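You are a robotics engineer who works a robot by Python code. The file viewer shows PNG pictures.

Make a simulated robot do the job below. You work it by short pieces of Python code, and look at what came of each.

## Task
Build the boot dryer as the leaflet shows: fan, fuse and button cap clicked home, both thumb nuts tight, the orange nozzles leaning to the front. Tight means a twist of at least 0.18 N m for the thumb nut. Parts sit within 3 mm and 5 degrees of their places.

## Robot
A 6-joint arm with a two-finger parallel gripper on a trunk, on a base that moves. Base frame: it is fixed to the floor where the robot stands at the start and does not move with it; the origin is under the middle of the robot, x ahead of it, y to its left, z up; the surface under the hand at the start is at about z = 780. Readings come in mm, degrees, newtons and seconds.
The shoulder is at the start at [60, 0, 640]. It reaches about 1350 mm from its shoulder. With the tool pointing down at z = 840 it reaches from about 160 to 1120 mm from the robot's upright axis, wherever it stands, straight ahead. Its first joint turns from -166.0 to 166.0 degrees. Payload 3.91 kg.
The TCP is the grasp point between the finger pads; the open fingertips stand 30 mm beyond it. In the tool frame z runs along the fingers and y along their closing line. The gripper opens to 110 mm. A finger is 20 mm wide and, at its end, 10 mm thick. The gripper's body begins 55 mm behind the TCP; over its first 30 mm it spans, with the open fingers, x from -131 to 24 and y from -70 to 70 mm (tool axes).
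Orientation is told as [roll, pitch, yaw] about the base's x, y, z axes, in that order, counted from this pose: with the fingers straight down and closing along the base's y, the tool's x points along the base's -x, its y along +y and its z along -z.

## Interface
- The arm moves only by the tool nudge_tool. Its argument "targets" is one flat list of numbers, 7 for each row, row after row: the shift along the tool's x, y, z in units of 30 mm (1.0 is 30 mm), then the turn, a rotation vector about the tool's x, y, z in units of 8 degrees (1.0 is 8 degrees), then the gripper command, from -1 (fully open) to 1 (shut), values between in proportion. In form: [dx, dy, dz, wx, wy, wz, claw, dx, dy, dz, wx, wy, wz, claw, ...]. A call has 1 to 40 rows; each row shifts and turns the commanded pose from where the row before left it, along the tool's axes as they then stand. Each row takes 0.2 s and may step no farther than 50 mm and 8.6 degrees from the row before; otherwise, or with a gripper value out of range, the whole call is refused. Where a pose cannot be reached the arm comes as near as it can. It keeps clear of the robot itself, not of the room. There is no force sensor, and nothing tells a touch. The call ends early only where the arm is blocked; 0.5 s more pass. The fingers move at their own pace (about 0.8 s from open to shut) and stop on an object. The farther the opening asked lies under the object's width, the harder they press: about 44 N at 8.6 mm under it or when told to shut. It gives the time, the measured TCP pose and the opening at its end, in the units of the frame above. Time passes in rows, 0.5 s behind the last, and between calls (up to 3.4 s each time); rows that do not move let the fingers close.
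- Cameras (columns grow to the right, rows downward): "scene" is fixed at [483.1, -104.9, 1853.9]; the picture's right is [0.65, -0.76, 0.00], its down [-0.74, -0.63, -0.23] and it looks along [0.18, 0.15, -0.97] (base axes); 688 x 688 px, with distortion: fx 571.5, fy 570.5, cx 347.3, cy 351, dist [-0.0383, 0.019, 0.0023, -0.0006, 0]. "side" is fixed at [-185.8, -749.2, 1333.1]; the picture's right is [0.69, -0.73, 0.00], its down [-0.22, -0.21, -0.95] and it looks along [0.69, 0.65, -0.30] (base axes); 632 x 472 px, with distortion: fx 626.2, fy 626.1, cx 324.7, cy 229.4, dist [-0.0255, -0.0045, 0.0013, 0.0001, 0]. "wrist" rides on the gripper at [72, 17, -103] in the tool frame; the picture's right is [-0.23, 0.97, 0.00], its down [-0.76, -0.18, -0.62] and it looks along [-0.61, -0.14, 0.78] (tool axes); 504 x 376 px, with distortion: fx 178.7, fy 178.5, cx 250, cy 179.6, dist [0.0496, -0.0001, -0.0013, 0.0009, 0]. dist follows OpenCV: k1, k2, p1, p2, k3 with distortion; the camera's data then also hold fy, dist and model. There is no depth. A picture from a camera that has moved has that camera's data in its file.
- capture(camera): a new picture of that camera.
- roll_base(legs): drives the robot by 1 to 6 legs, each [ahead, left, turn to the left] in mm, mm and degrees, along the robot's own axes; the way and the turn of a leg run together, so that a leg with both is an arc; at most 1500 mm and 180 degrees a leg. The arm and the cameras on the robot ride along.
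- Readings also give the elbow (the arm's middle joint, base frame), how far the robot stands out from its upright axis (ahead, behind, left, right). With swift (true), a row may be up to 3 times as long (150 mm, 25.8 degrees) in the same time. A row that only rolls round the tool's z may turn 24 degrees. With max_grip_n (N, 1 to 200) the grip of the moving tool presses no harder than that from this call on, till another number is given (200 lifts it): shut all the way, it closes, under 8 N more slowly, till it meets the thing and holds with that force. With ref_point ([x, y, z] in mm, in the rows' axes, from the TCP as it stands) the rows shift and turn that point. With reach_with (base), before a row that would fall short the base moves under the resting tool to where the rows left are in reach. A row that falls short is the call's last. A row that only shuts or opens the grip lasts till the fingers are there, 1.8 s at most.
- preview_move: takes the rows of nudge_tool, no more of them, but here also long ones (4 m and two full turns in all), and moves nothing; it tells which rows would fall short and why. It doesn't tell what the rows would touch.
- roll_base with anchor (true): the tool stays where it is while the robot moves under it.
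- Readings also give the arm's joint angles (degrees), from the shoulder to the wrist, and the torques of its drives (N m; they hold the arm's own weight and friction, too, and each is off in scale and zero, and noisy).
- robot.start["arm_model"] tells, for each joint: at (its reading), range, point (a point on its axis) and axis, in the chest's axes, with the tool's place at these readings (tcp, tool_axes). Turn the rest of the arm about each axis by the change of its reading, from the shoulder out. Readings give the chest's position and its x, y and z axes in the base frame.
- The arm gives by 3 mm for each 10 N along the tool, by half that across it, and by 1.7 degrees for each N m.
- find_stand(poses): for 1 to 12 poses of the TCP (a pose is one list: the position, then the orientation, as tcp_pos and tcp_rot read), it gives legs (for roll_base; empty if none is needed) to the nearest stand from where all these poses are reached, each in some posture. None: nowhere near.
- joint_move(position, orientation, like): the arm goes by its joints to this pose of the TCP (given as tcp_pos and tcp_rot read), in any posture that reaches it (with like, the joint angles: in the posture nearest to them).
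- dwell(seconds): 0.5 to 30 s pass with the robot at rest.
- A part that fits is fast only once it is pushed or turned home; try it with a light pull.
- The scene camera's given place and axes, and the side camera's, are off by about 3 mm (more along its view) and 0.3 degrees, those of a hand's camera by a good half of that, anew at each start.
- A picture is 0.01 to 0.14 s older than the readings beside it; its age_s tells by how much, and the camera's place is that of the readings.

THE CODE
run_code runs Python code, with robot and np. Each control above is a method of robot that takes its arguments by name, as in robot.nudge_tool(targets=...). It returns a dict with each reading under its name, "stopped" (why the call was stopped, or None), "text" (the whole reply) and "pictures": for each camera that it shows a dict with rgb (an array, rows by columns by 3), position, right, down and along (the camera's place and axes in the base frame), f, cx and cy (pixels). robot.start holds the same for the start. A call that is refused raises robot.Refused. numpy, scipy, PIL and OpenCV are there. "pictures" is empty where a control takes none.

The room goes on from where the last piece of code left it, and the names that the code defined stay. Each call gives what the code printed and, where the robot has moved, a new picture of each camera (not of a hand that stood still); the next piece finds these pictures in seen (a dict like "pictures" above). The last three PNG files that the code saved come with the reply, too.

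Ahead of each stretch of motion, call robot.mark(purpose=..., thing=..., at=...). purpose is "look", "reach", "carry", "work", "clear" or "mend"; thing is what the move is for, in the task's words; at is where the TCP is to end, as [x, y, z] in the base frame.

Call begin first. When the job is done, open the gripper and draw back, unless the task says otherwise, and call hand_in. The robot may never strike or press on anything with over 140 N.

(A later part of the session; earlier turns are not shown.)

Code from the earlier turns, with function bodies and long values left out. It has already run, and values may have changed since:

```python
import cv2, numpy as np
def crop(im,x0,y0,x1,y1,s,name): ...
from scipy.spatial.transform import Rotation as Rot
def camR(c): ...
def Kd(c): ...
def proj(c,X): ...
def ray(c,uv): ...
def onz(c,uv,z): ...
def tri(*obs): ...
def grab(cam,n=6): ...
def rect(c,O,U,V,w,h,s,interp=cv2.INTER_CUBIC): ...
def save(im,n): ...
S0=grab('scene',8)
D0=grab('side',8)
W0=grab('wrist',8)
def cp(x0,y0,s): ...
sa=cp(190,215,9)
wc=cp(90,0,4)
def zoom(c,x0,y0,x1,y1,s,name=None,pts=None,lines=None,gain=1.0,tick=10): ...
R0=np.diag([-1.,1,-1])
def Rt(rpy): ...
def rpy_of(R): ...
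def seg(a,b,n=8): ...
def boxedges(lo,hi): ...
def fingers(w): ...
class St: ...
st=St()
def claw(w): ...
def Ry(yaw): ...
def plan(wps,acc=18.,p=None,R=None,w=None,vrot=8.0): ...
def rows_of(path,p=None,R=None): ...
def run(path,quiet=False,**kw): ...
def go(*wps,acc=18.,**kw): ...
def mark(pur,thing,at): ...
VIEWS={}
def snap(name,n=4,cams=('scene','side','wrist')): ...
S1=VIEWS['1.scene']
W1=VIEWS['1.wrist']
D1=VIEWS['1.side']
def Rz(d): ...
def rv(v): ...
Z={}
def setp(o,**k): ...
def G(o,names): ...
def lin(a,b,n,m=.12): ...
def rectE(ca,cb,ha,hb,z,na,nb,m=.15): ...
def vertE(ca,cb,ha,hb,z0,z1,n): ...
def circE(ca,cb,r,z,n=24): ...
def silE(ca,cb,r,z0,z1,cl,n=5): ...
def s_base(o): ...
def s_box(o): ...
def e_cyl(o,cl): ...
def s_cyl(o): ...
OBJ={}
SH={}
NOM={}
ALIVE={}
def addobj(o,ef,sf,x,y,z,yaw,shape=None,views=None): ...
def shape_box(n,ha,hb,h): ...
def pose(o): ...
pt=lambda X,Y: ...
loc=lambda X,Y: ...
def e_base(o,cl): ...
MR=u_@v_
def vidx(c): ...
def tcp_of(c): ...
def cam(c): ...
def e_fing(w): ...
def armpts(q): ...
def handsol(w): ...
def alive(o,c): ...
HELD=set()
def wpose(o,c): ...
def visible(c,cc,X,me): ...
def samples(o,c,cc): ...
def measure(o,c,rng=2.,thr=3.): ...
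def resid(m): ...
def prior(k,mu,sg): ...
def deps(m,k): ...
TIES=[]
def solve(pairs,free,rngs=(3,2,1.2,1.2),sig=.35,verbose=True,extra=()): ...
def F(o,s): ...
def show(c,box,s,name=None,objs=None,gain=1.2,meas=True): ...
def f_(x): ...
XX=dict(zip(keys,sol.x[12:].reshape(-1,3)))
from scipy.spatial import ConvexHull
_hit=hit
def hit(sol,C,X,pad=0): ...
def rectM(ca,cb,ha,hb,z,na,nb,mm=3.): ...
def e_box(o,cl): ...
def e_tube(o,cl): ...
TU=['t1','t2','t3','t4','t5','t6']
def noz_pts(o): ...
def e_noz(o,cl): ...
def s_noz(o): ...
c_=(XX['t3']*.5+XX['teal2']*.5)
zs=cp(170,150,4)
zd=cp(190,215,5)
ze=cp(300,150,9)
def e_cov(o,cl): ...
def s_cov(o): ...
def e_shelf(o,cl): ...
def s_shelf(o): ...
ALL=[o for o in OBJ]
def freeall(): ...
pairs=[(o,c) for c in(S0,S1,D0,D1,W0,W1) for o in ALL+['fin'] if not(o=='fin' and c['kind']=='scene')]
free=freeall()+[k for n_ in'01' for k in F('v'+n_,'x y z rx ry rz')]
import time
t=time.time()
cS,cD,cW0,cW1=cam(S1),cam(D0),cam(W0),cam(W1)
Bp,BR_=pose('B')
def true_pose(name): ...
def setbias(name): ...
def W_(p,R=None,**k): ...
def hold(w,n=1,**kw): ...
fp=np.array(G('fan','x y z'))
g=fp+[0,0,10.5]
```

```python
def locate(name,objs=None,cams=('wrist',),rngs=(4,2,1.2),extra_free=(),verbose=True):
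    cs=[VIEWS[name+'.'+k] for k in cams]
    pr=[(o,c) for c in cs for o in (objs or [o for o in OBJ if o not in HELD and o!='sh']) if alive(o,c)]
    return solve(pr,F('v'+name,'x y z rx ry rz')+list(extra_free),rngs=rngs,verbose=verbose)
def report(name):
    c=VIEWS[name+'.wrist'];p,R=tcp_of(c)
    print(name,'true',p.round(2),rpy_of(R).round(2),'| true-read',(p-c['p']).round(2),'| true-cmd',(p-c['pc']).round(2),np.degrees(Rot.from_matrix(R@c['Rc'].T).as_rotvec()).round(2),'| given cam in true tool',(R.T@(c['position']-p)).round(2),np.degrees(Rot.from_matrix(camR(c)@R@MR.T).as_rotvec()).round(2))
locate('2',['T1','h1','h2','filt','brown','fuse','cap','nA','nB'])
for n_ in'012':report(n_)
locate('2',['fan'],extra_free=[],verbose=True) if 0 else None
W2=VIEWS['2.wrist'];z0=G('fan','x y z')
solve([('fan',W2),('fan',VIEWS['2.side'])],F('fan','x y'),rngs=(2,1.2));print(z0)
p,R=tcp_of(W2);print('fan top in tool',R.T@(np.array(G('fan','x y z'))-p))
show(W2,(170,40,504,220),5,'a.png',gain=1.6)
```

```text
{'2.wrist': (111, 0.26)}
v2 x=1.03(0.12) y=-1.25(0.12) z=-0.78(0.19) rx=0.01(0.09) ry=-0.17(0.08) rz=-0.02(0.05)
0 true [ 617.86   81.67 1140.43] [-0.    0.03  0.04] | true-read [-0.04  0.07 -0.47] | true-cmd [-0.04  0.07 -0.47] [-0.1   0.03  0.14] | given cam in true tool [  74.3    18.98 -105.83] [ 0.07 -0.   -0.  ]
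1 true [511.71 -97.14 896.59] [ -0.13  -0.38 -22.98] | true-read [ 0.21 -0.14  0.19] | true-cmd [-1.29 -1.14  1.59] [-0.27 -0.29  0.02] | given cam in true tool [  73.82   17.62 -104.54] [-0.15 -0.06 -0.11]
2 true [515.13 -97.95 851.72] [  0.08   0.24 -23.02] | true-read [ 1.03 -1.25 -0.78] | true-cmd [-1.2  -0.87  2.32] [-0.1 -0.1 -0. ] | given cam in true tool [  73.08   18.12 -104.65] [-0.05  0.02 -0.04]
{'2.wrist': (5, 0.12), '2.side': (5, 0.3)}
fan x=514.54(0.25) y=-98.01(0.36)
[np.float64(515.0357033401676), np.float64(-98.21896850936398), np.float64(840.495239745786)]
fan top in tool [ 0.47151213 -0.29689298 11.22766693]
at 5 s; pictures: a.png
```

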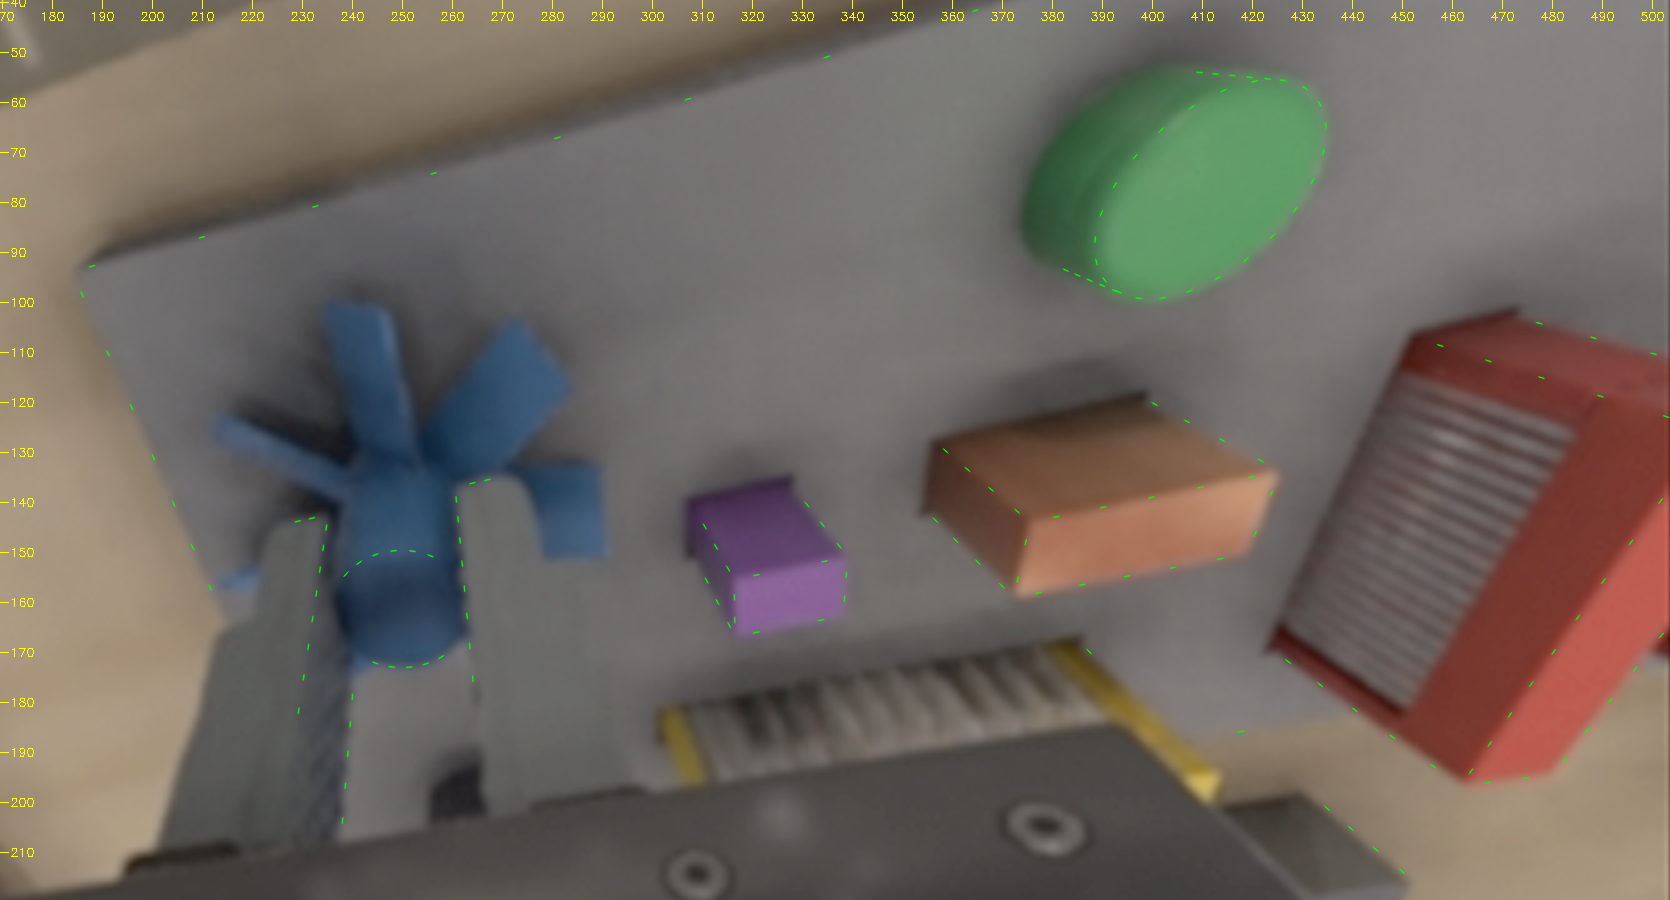

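```python
setp('fan',x=514.9,y=-98.1)
def attach(o,name,new=None):
    """copy object o as a held one, from view name on"""
    c=VIEWS[name+'.wrist'];tp,tR=tcp_of(c);p,R=pose(o);n=new or o+'H';A=(tR@R0).T
    q=A@(p-tp);Q=A@R;yaw=np.degrees(np.arctan2(Q[1,0],Q[0,0]));e=np.degrees(Rot.from_matrix(Rz(yaw).T@Q).as_rotvec())
    addobj(n,*OBJ[o],*q,yaw,SH[o]);setp(n,rx=e[0],ry=e[1]);HELD.add(n);ALIVE[o][1]=vidx(c)-.01;ALIVE[n]=[vidx(c),1e9]
    print(n,'in hand',q.round(2),round(yaw,2),e.round(2));return n
attach('fan','2');setbias('2')
def BW(a,b,z): p,R=pose('B');return p+R@[a,b,z]
def tcp_for(h,p,yaw,hyaw=None):
    """TCP pose that puts held object h at p, upright, with this yaw"""
    q,Q=pose(h);A=Rz(yaw)@Q.T;return np.array(p)-A@q,A@R0
tg=BW(0,0,0);tg[2]=901
mark('carry','fan',tg)
p=st.p+st.bp
go(W_(p+[0,0,22],v=14),W_([p[0],p[1],940],r=45),W_([tg[0],tg[1],940],Ry(-19.06),r=36),W_(tg,v=25))
snap('3')
locate('3',['B']);report('3')
show(VIEWS['3.wrist'],(0,0,504,230),3.3,'a.png',gain=1.0);show(VIEWS['3.side'],(215,170,345,290),9,'b.png')
```

```text
fanH in hand [ -0.1   -0.24 -11.23] 23.02 [-0.16 -0.19 -0.  ]
bias [-1.2  -0.87  2.32] [-0.1 -0.1 -0. ]
t 9.4 rows 16 tcp [729.4, 281.3, 900.9] [-0.1, 0.2, -18.9] w 20.1 err [-1.5 -1.   2.2] [-0.13  0.12  0.16] tq [1.43, -48.49, 0.5, -15.44, 0.06, -0.17, 0.05] 
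{'3.wrist': (161, 0.2)}
v3 x=-0.55(0.08) y=-1.04(0.08) z=-2.54(0.06) rx=0.12(0.04) ry=-0.15(0.06) rz=-0.00(0.03)
3 true [728.85 280.26 898.36] [  0.06   0.1  -18.9 ] | true-read [-0.55 -1.04 -2.54] | true-cmd [-2.09 -2.06 -0.33] [-0.01 -0.03  0.15] | given cam in true tool [  74.75   19.54 -105.  ] [-0.01  0.16  0.11]
at 9 s; pictures: scene, wrist, side, a.png, b.png
```

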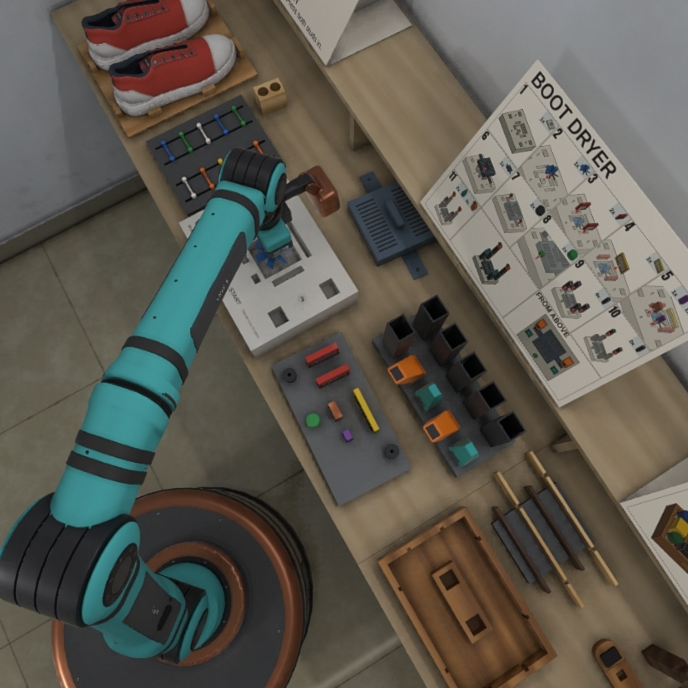

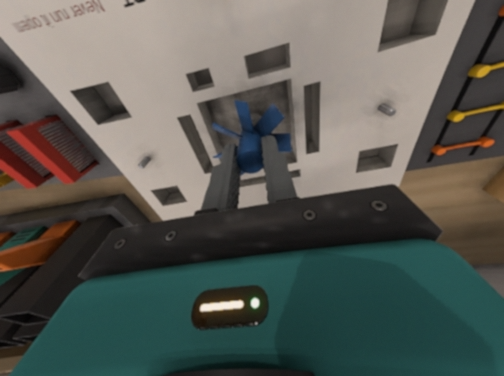

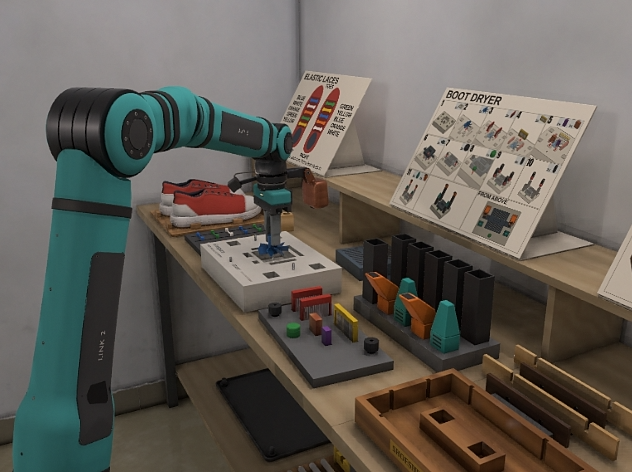

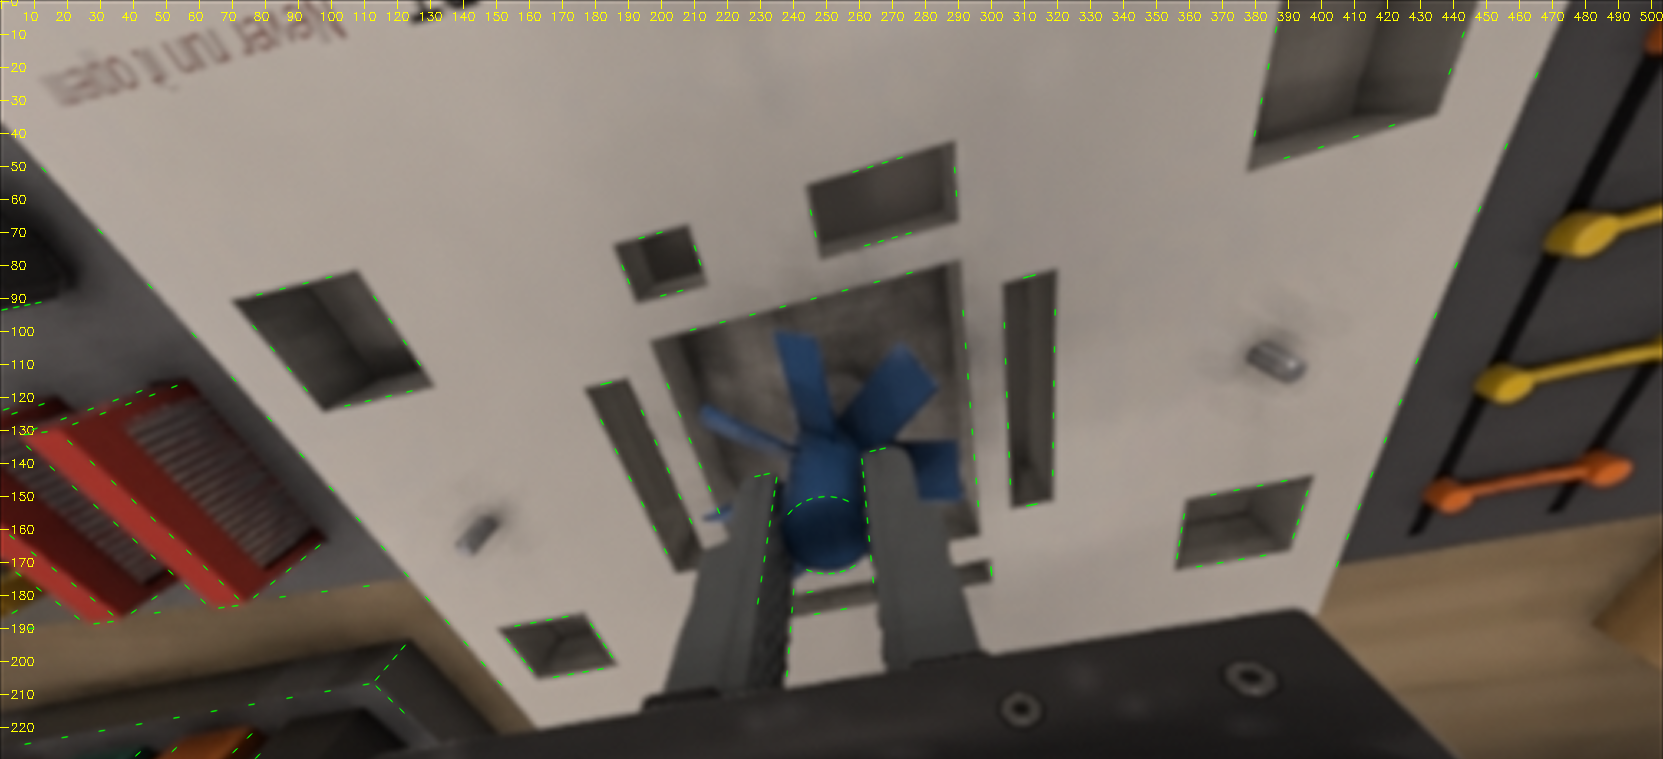

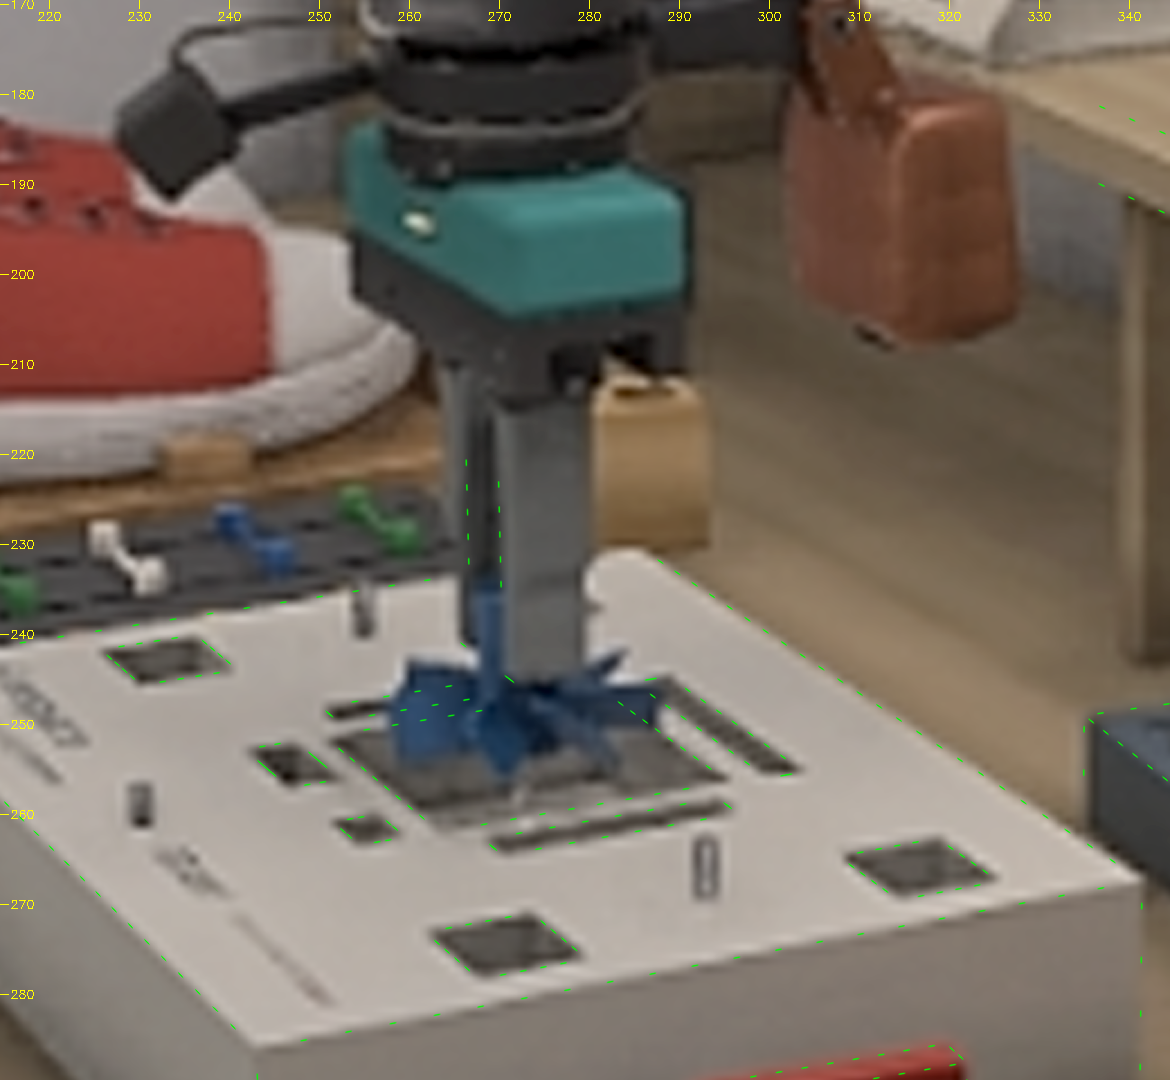

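```python
def e_tube(o,cl):
    ha,hb,h,ia,ib=G('tube','ha hb h ia ib');E=vertE(0,0,ha,hb,-h,0,12)+rectM(0,0,ia,ib,0,4,5,4)
    R_=rectM(0,0,ha,hb,0,4,5,5)
    if np.linalg.norm(cl)>240:R_=[(a+[0,0,-5000],b) for a,b in R_]
    return E+R_
for o in TU:OBJ[o]=(e_tube,s_box)
setp('tube',ha=16.7,hb=20.2);setp('bias',x=-1.3,y=-1,z=1.8,rx=0,ry=0,rz=0)
FREEV=['1','2','3']
def cmdtie():
    r=[]
    for n_ in FREEV:
        c=VIEWS[n_+'.wrist'];p,R=tcp_of(c)
        r+=list((p-c['pc']-G('bias','x y z'))/.6)+list((np.degrees(cv2.Rodrigues(R@c['Rc'].T)[0].ravel())-G('bias','rx ry rz'))/.15)
    return np.array(r)
def viewpri(n_):
    for a in'xyz':prior(f'v{n_}.{a}',0,1.);prior(f'v{n_}.r{a}',0,.15)
for n_ in'0123':viewpri(n_)
ALL=[o for o in OBJ]
pairs=[(o,c) for c in(S0,S1,D0,D1,W0,W1,VIEWS['2.wrist'],VIEWS['3.wrist'],VIEWS['3.side'],VIEWS['3.scene']) for o in ALL+['fin'] if not(o=='fin' and c['kind']=='scene') and (o=='fin' or alive(o,c)) and o not in HELD]
free=freeall()+[k for n_ in'0123' for k in F('v'+n_,'x y z rx ry rz')]+F('bias','x y z rx ry rz')
solve(pairs,free,rngs=(1.5,1.2,1.2),extra=[cmdtie])
for n_ in'0123':report(n_)
W3=VIEWS['3.wrist'];c2=VIEWS['2.wrist']
print('fan in tool',tcp_of(c2)[1].T@(pose('fan')[0]-tcp_of(c2)[0]))
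print('tcp in base',pose('B')[1].T@(tcp_of(W3)[0]-pose('B')[0]))
zoom(VIEWS['3.scene'],300,400,400,510,10,'a.png',gain=1.3);zoom(VIEWS['3.side'],295,310,385,390,12,'b.png',gain=1.3)
```

```text
{'0.scene': (764, 0.18), '1.scene': (993, 0.14), '0.side': (1082, 0.17), '1.side': (694, 0.17), '0.wrist': (846, 0.27), '1.wrist': (280, 0.26), '2.wrist': (176, 0.27), '3.wrist': (292, 0.17), '3.side': (964, 0.16), '3.scene': (977, 0.16)}
cscene x=-1.05(1.09) y=-3.76(0.81) z=4.33(1.07) rx=-0.10(0.05) ry=-0.26(0.05) rz=-0.05(0.06)
cside x=0.07(1.27) y=2.58(1.19) z=4.36(0.78) rx=-0.03(0.02) ry=-0.08(0.06) rz=-0.02(0.03)
cwrist x=0.23(0.18) y=0.35(0.16) z=-0.24(0.36) rx=0.05(0.07) ry=0.23(0.07) rz=-0.15(0.06)
fin hx=9.62(0.07) tip=30.07(0.28) dw=0.60(0.05)
B x=730.13(0.54) y=282.56(0.52) z=840.93(0.50) yaw=-19.12(0.06) a0=-129.70(0.16) a1=99.80(0.16) hb=149.90(0.17) well=39.90(0.08) Hb=55.92(0.09) Hl=32.19(0.12) Ht=6.31(0.06) Fa=55.00(0.15) Fl=42.19(0.21) Ft=5.13(0.12) Ta=-54.82(0.12) Tb=23.98(0.13) Tha=7.20(0.07) Thb=16.32(0.12) Ua=-54.76(0.14) Ub=-29.95(0.14) Uha=6.32(0.10) Uhb=9.28(0.13) Sf=-54.78(0.11) Sr=54.86(0.13) Sb=117.74(0.14) Sha=13.80(0.05) Shb=16.79(0.06)
T1 x=578.12(0.44) y=-14.70(0.44) z=797.39(0.52) yaw=-22.99(0.07) ha=74.78(0.12) hb=144.38(0.18)
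T2 x=738.74(0.50) y=-128.93(0.48) z=810.23(0.53) yaw=-19.28(0.08) ha=63.94(0.14) hb=149.54(0.19)
filt x=613.14(0.45) y=-46.14(0.45) z=838.66(0.52) yaw=-23.04(0.14) ha=5.15(0.06) hb=41.74(0.15)
brown x=577.31(0.45) y=-3.41(0.44) z=828.46(0.53) yaw=-22.70(0.34) ha=6.88(0.06) hb=15.85(0.09)
fuse x=557.98(0.46) y=-49.33(0.44) z=826.38(0.55) yaw=-22.64(0.66) ha=5.87(0.10) hb=8.75(0.09)
h1 x=623.73(0.44) y=41.99(0.43) z=838.08(0.51) yaw=-22.78(0.15)
h2 x=641.22(0.45) y=83.30(0.44) z=838.09(0.50) yaw=-22.84(0.20)
g1 x=668.95(0.51) y=-226.88(0.50) z=810.36(2.02) yaw=-18.38(0.36)
g2 x=706.89(0.47) y=-117.73(0.47) z=810.25(2.02) yaw=-19.63(0.30)
o1 x=688.33(0.50) y=-172.13(0.49) z=809.75(2.02) yaw=-19.32(0.21)
o2 x=726.37(0.48) y=-62.43(0.47) z=810.41(2.02) yaw=-18.81(0.23)
t1 x=732.87(0.53) y=-249.12(0.53) z=936.12(0.51) yaw=-19.19(0.28)
t2 x=751.78(0.52) y=-194.62(0.51) z=936.13(0.51) yaw=-19.06(0.28)
t3 x=770.95(0.51) y=-139.87(0.49) z=936.22(0.51) yaw=-19.14(0.24)
t4 x=790.17(0.50) y=-85.16(0.48) z=936.01(0.52) yaw=-19.09(0.26)
t5 x=809.42(0.51) y=-30.51(0.48) z=935.65(0.53) yaw=-19.53(0.33)
t6 x=744.99(0.47) y=-8.24(0.46) z=935.60(0.51) yaw=-19.69(0.26)
fan x=514.65(0.46) y=-97.57(0.46) z=841.03(0.52) r=10.45(0.06)
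cap x=538.12(0.44) y=16.71(0.44) z=816.65(0.52) r=12.33(0.04)
nA x=573.26(0.45) y=105.22(0.46) z=819.02(0.53)
nB x=588.10(0.46) y=-128.96(0.46) z=819.60(0.52)
heat ha=31.58(0.06) hb=5.98(0.04)
nut r=12.94(0.05)
tube ha=16.63(0.08) hb=19.74(0.06) ia=14.00(0.05) ib=16.86(0.06)
teal ha=16.80(0.12) hb=20.13(0.10) h1=25.84(2.03) h2=84.82(2.02) ta=6.91(0.08) tb=10.75(0.09)
oran ha=16.43(0.10) hb=20.05(0.11) h1=28.60(2.03) h2=83.29(2.02) ta=9.39(0.10) tb=16.08(0.10) off=-42.21(0.17)
cov x=950.37(0.65) y=161.17(0.58) z=777.62(0.65) yaw=-24.30(0.08) ha=70.57(0.21) hb=70.77(0.14) h=34.10(0.33) ea=16.80(0.10) eb=128.78(0.21) ka=6.74(0.14) kb=28.95(0.37) kh=54.26(0.54)
sh x=908.52(0.58) z=951.29(0.52) yaw=-18.55(0.06) t=23.53(0.15)
v0 x=-0.20(0.46) y=0.18(0.45) z=0.59(0.49) rx=-0.07(0.06) ry=0.09(0.08) rz=0.06(0.06)
v1 x=-0.15(0.45) y=0.32(0.45) z=0.60(0.45) rx=0.01(0.08) ry=0.06(0.08) rz=-0.12(0.07)
v2 x=0.77(0.46) y=-0.70(0.45) z=-0.66(0.47) rx=0.08(0.09) ry=-0.14(0.08) rz=0.01(0.07)
v3 x=-0.38(0.52) y=0.24(0.53) z=-1.25(0.45) rx=-0.01(0.07) ry=-0.09(0.08) rz=-0.01(0.07)
bias x=-1.67(0.54) y=-0.59(0.55) z=1.80(0.56) rx=-0.12(0.11) ry=-0.07(0.11) rz=0.05(0.11)
0 true [ 617.7    81.78 1141.49] [ 0.03  0.09 -0.04] | true-read [-0.2   0.18  0.59] | true-cmd [-0.2   0.18  0.59] [-0.07  0.09  0.06] | given cam in true tool [  74.27   18.83 -104.69] [ 0.13 -0.04  0.07]
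1 true [511.35 -96.68 897.  ] [ -0.12  -0.24 -23.02] | true-read [-0.15  0.32  0.6 ] | true-cmd [-1.65 -0.68  2.  ] [-0.2  -0.18 -0.02] | given cam in true tool [  73.57   17.33 -103.95] [-0.01 -0.09 -0.1 ]
2 true [514.87 -97.4  851.84] [  0.13   0.31 -22.99] | true-read [ 0.77 -0.7  -0.66] | true-cmd [-1.45 -0.32  2.43] [-0.03 -0.06  0.02] | given cam in true tool [  72.75   17.84 -104.43] [ 0.02  0.07 -0.03]
3 true [729.02 281.54 899.65] [ -0.08   0.11 -18.91] | true-read [-0.38  0.24 -1.25] | true-cmd [-1.92 -0.78  0.97] [-0.14  0.03  0.15] | given cam in true tool [  74.52   18.01 -103.73] [-0.03  0.04  0.03]
fan in tool [ 0.08551074 -0.27025172 10.80646602]
tcp in base [-0.7164154  -1.32882384 58.71914027]
at 9 s; pictures: a.png, b.png
```

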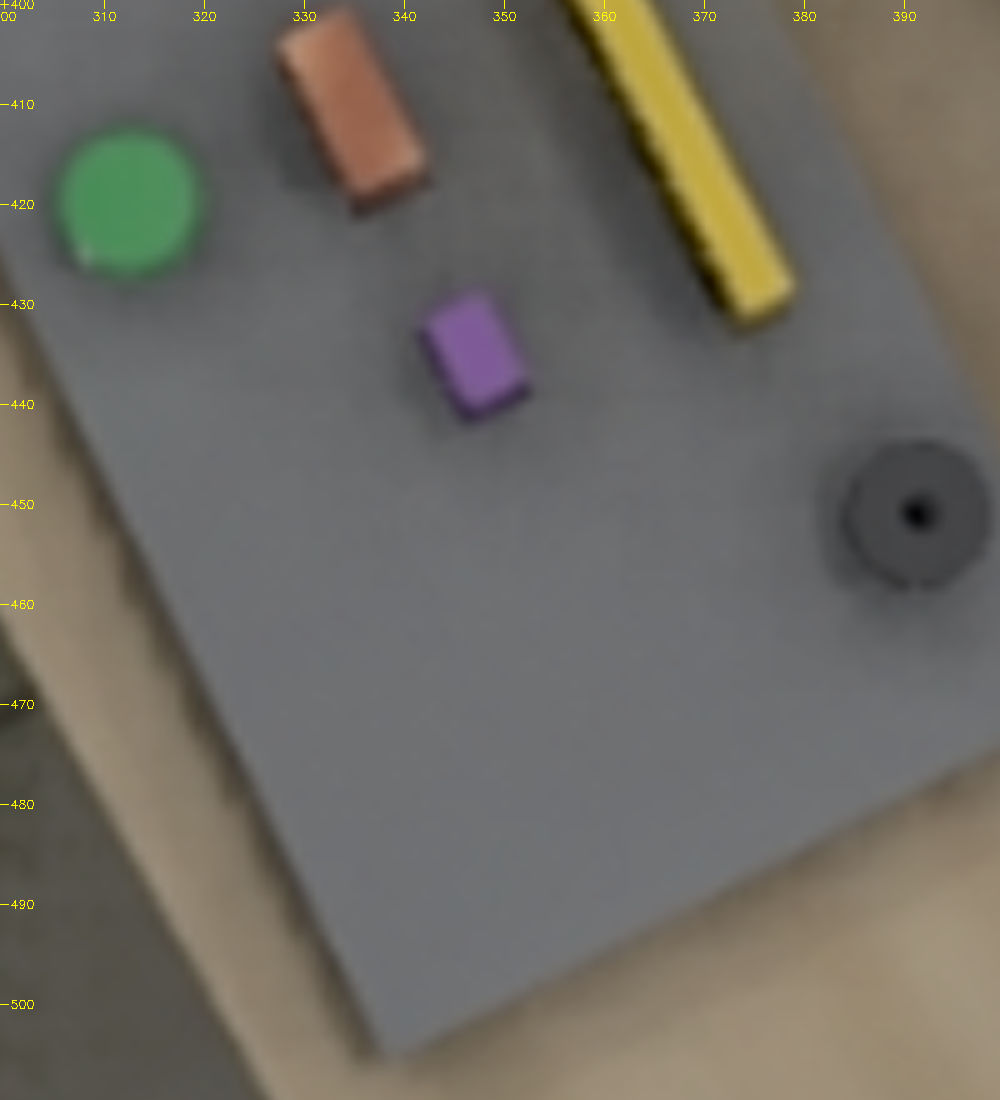

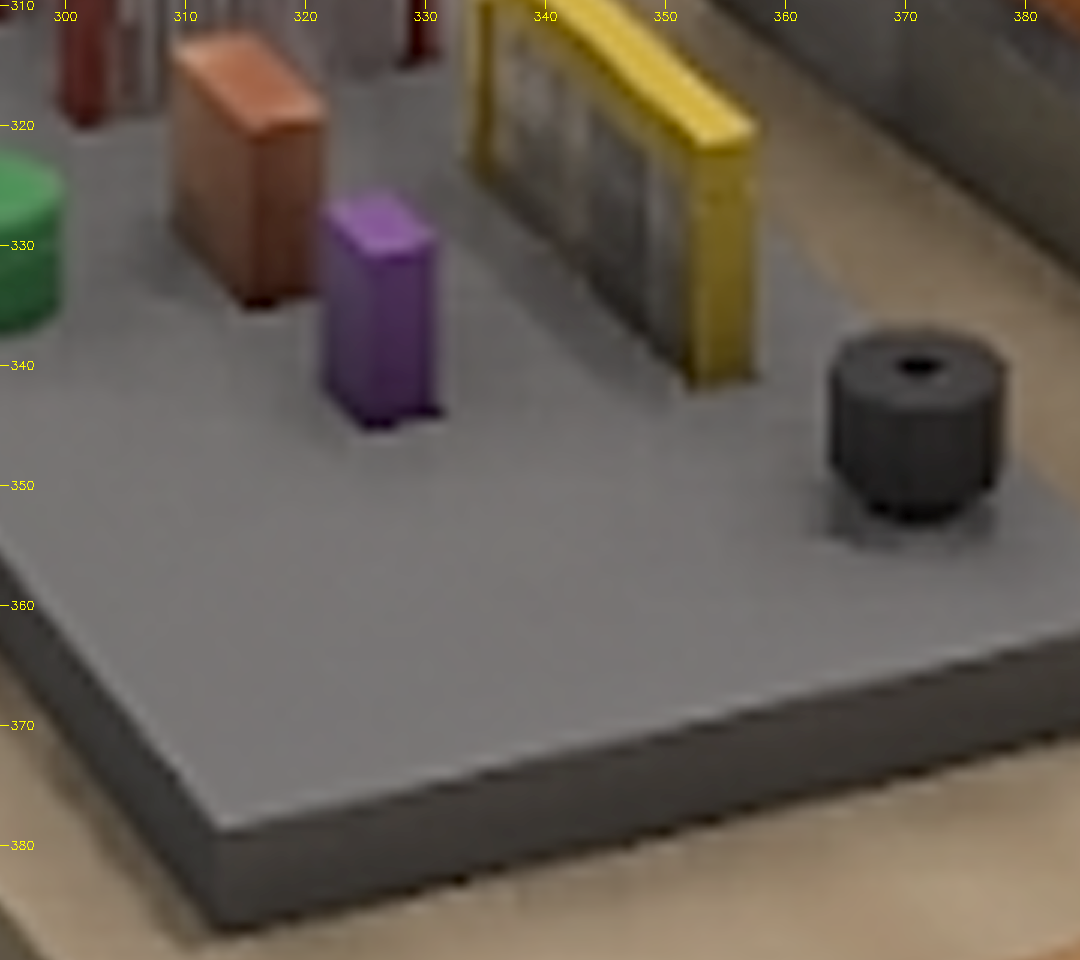

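```python
for k,v in dict(Hb=56,Fa=55,Ta=-55,Tb=24,Ua=-55,Ub=-30).items(): pass
setbias('3');setp('fanH',x=-.09,y=-.15,z=-10.8)
def inB(p): q,R=pose('B');return R.T@(np.array(p)-q)
tg=BW(.09,.15,37)
mark('carry','fan',tg)
go(W_(BW(.09,.15,52),v=8),W_(tg,v=6))
snap('4',cams=('wrist','side'));viewpri('4');locate('4',['B']);report('4');print(inB(true_pose('4')[0]))
show(VIEWS['4.wrist'],(150,40,350,220),6,'a.png',gain=1.3)
```

```text
bias [-1.92 -0.78  0.97] [-0.14  0.03  0.15]
t 10.5 rows 4 tcp [729.8, 284.6, 879.2] [0.1, 0.1, -18.9] w 20.1 err [-2.4  1.1  2.2] [ 0.02 -0.04  0.16] tq [1.86, -48.74, -0.88, -14.79, -0.07, 0.49, 0.07] 
{'4.wrist': (141, 0.14)}
v4 x=-0.07(0.05) y=-2.52(0.06) z=-0.35(0.05) rx=0.08(0.04) ry=-0.03(0.06) rz=-0.01(0.03)
4 true [729.73 282.08 878.85] [  0.19   0.09 -18.91] | true-read [-0.07 -2.52 -0.35] | true-cmd [-2.46 -1.38  1.89] [ 0.11 -0.07  0.14] | given cam in true tool [  74.67   18.39 -104.27] [ 0.01  0.07 -0.02]
[-0.226088   -0.58572415 37.91893077]
at 11 s; pictures: scene, wrist, side, a.png
```

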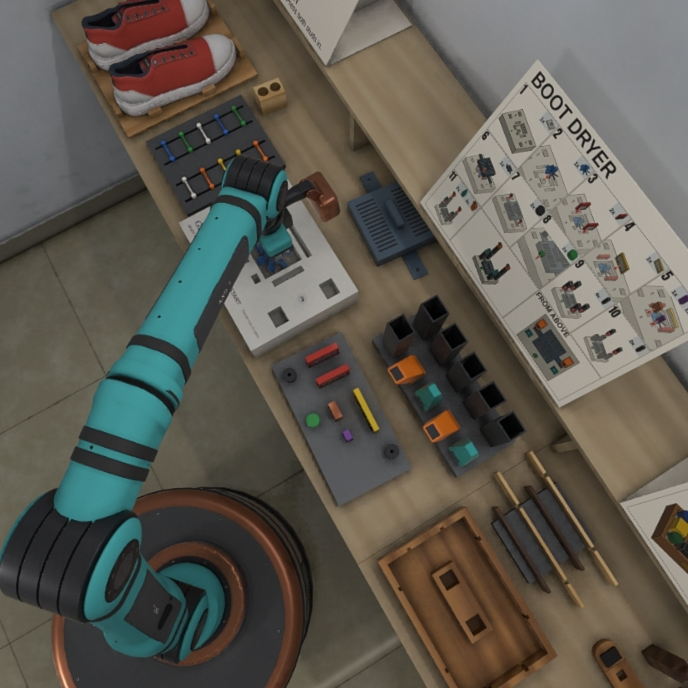

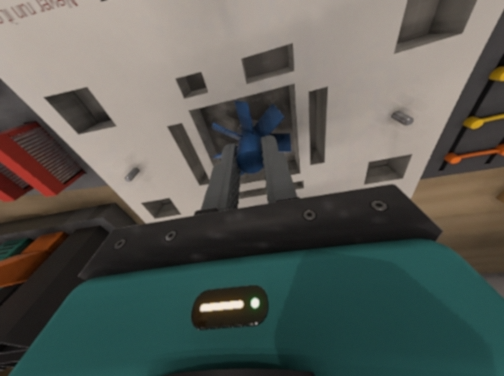

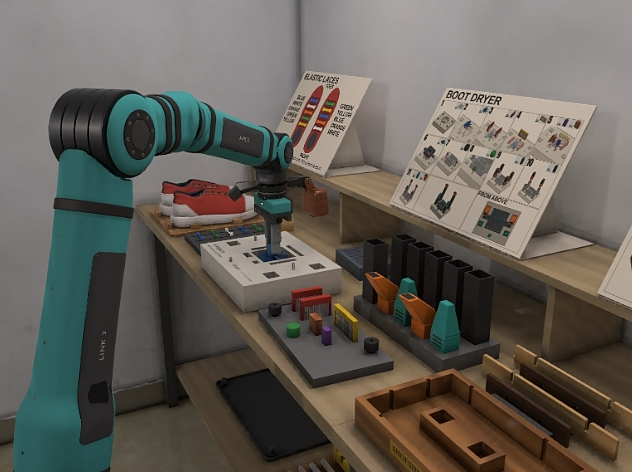

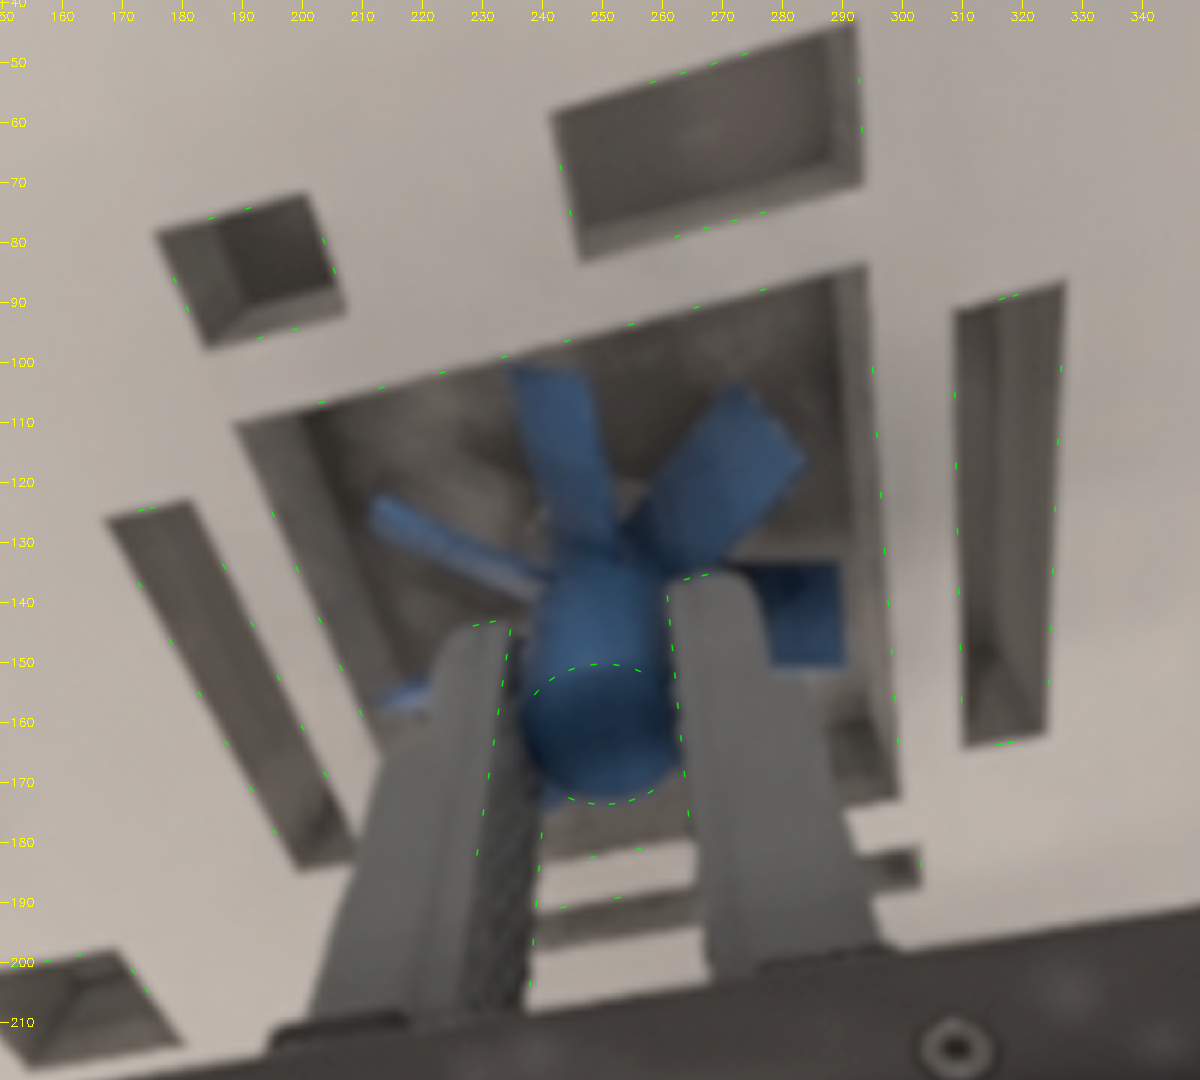

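```python
def look(name,objs=('B',),cams=('wrist',),n=4,rngs=(4,2,1.2),guess=None):
    snap(name,n=n,cams=cams);viewpri(name);c=VIEWS[name+'.wrist'];tcp_of(c)
    # first guess: from the camera's given place
    g=c['position']-c['R']@[74,18.1,-104.2]
    d=(g-c['p'])*.6;setp('v'+name,x=d[0],y=d[1],z=d[2])
    locate(name,list(objs),rngs=rngs,verbose=False);p,R=tcp_of(c);r=np.concatenate([resid(m) for m in solve.Ms])
    print(name,'true',p.round(2),rpy_of(R).round(2),'inB',inB(p).round(2),'true-cmd',(p-c['pc']).round(2),'true-read',(p-c['p']).round(1),'n',len(r),'res %.2f'%(np.median(abs(r))*1.48))
    return c
def heldshift(c0,c1,box=(238,100,262,175)):
    x0,y0,x1,y1=box;a=c0['f32'][y0:y1,x0:x1].mean(2);b=c1['f32'][y0:y1,x0:x1].mean(2)
    return cv2.phaseCorrelate(a.astype(np.float64),b.astype(np.float64))
tg=BW(.3,.6,23)
mark('work','fan',BW(0,0,31))
go(W_(tg,v=4))
c=look('5');show(c,(150,40,350,220),6,'a.png',gain=1.3)
```

```text
t 11.6 rows 4 tcp [730.2, 284.4, 873.1] [0.0, 0.1, -19.1] w 20.1 err [-2.3  0.6 10.1] [-0.07 -0.01 -0.04] tq [1.84, -27.98, 0.49, -4.91, 0.15, 0.66, 0.01] 
5 true [730.23 282.44 873.52] [  0.1    0.18 -18.93] inB [ 0.13 -0.08 32.58] true-cmd [-2.3  -1.37 10.55] true-read [ 0.  -2.   0.4] n 134 res 0.12
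at 12 s; pictures: scene, wrist, side, a.png
```

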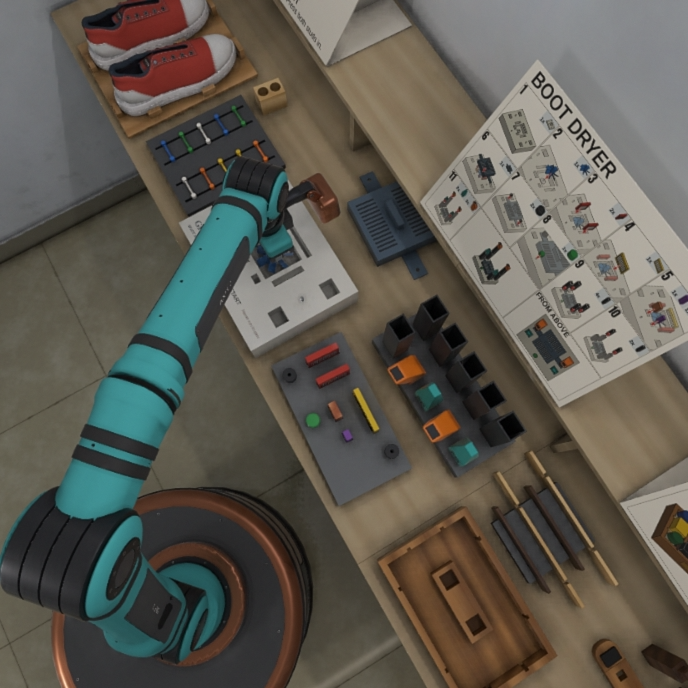

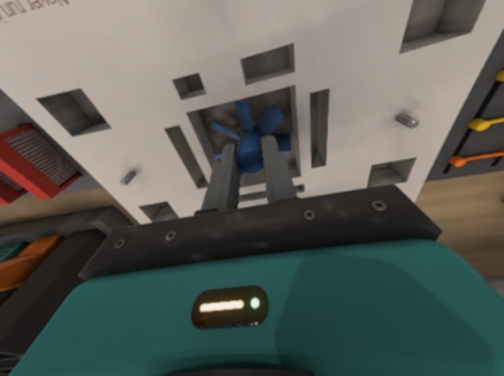

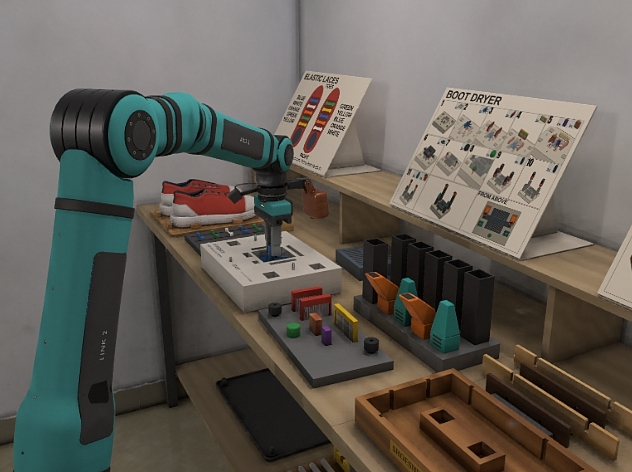

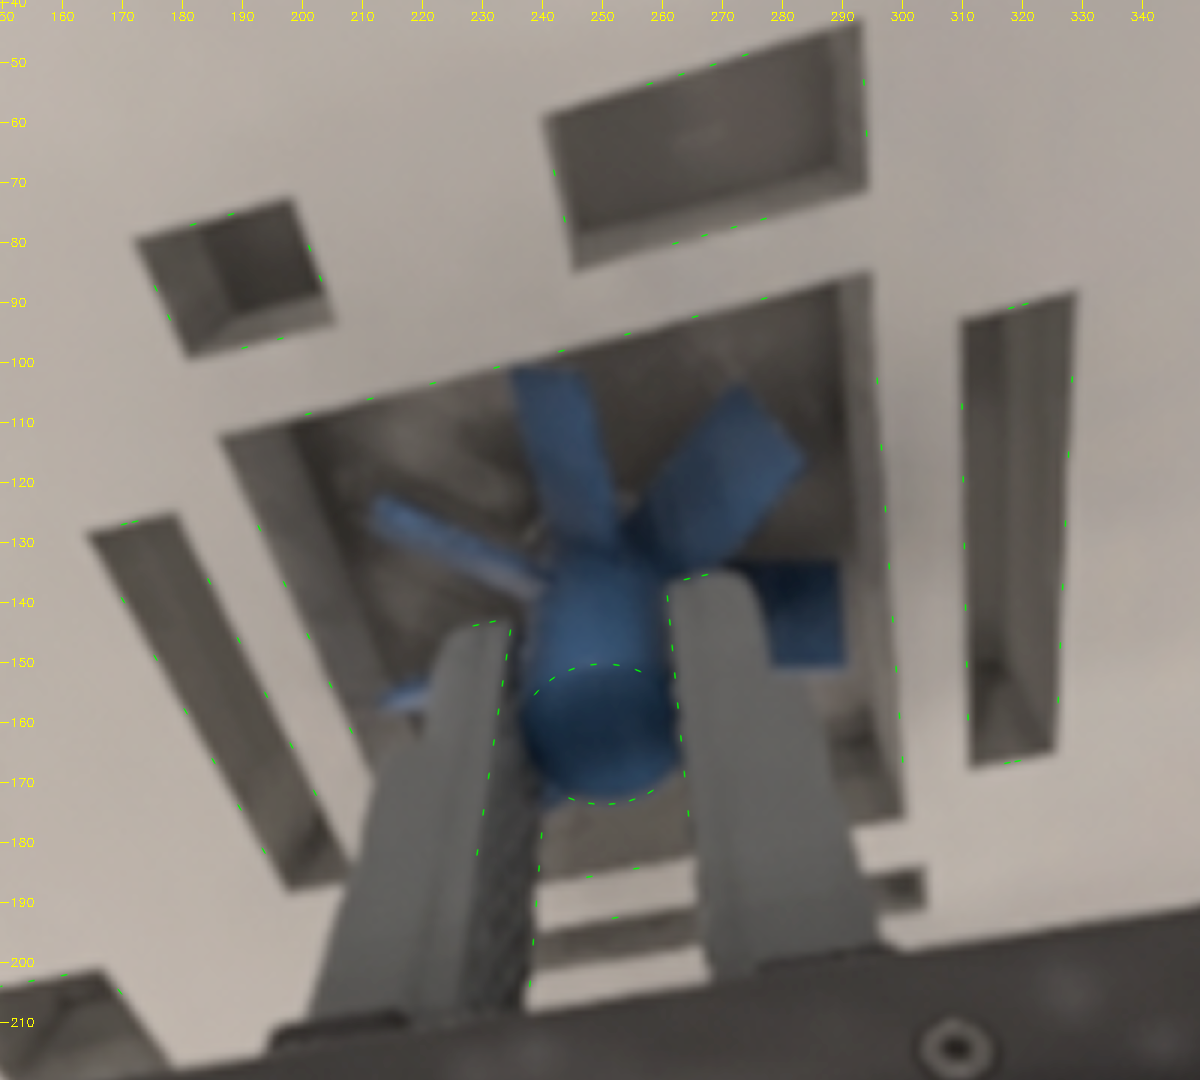

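```python
mark('work','fan',BW(0,0,33))
go(W_(BW(.3,.6,35.2),v=5))
c=look('6');show(c,(150,40,350,220),6,'a.png',gain=1.3)
```

```text
t 12.4 rows 3 tcp [730.3, 284.5, 873.1] [0.0, 0.2, -18.8] w 20.1 err [-2.2  0.7 -2.1] [-0.04  0.09  0.26] tq [1.85, -52.55, 0.73, -16.89, 0.04, 0.15, -0.01] 
6 true [730.32 282.48 873.51] [  0.06   0.25 -18.91] inB [ 2.000e-01 -1.000e-02  3.258e+01] true-cmd [-2.21 -1.33 -1.66] true-read [ 0.  -2.   0.4] n 135 res 0.12
at 12 s; pictures: scene, wrist, side, a.png
```

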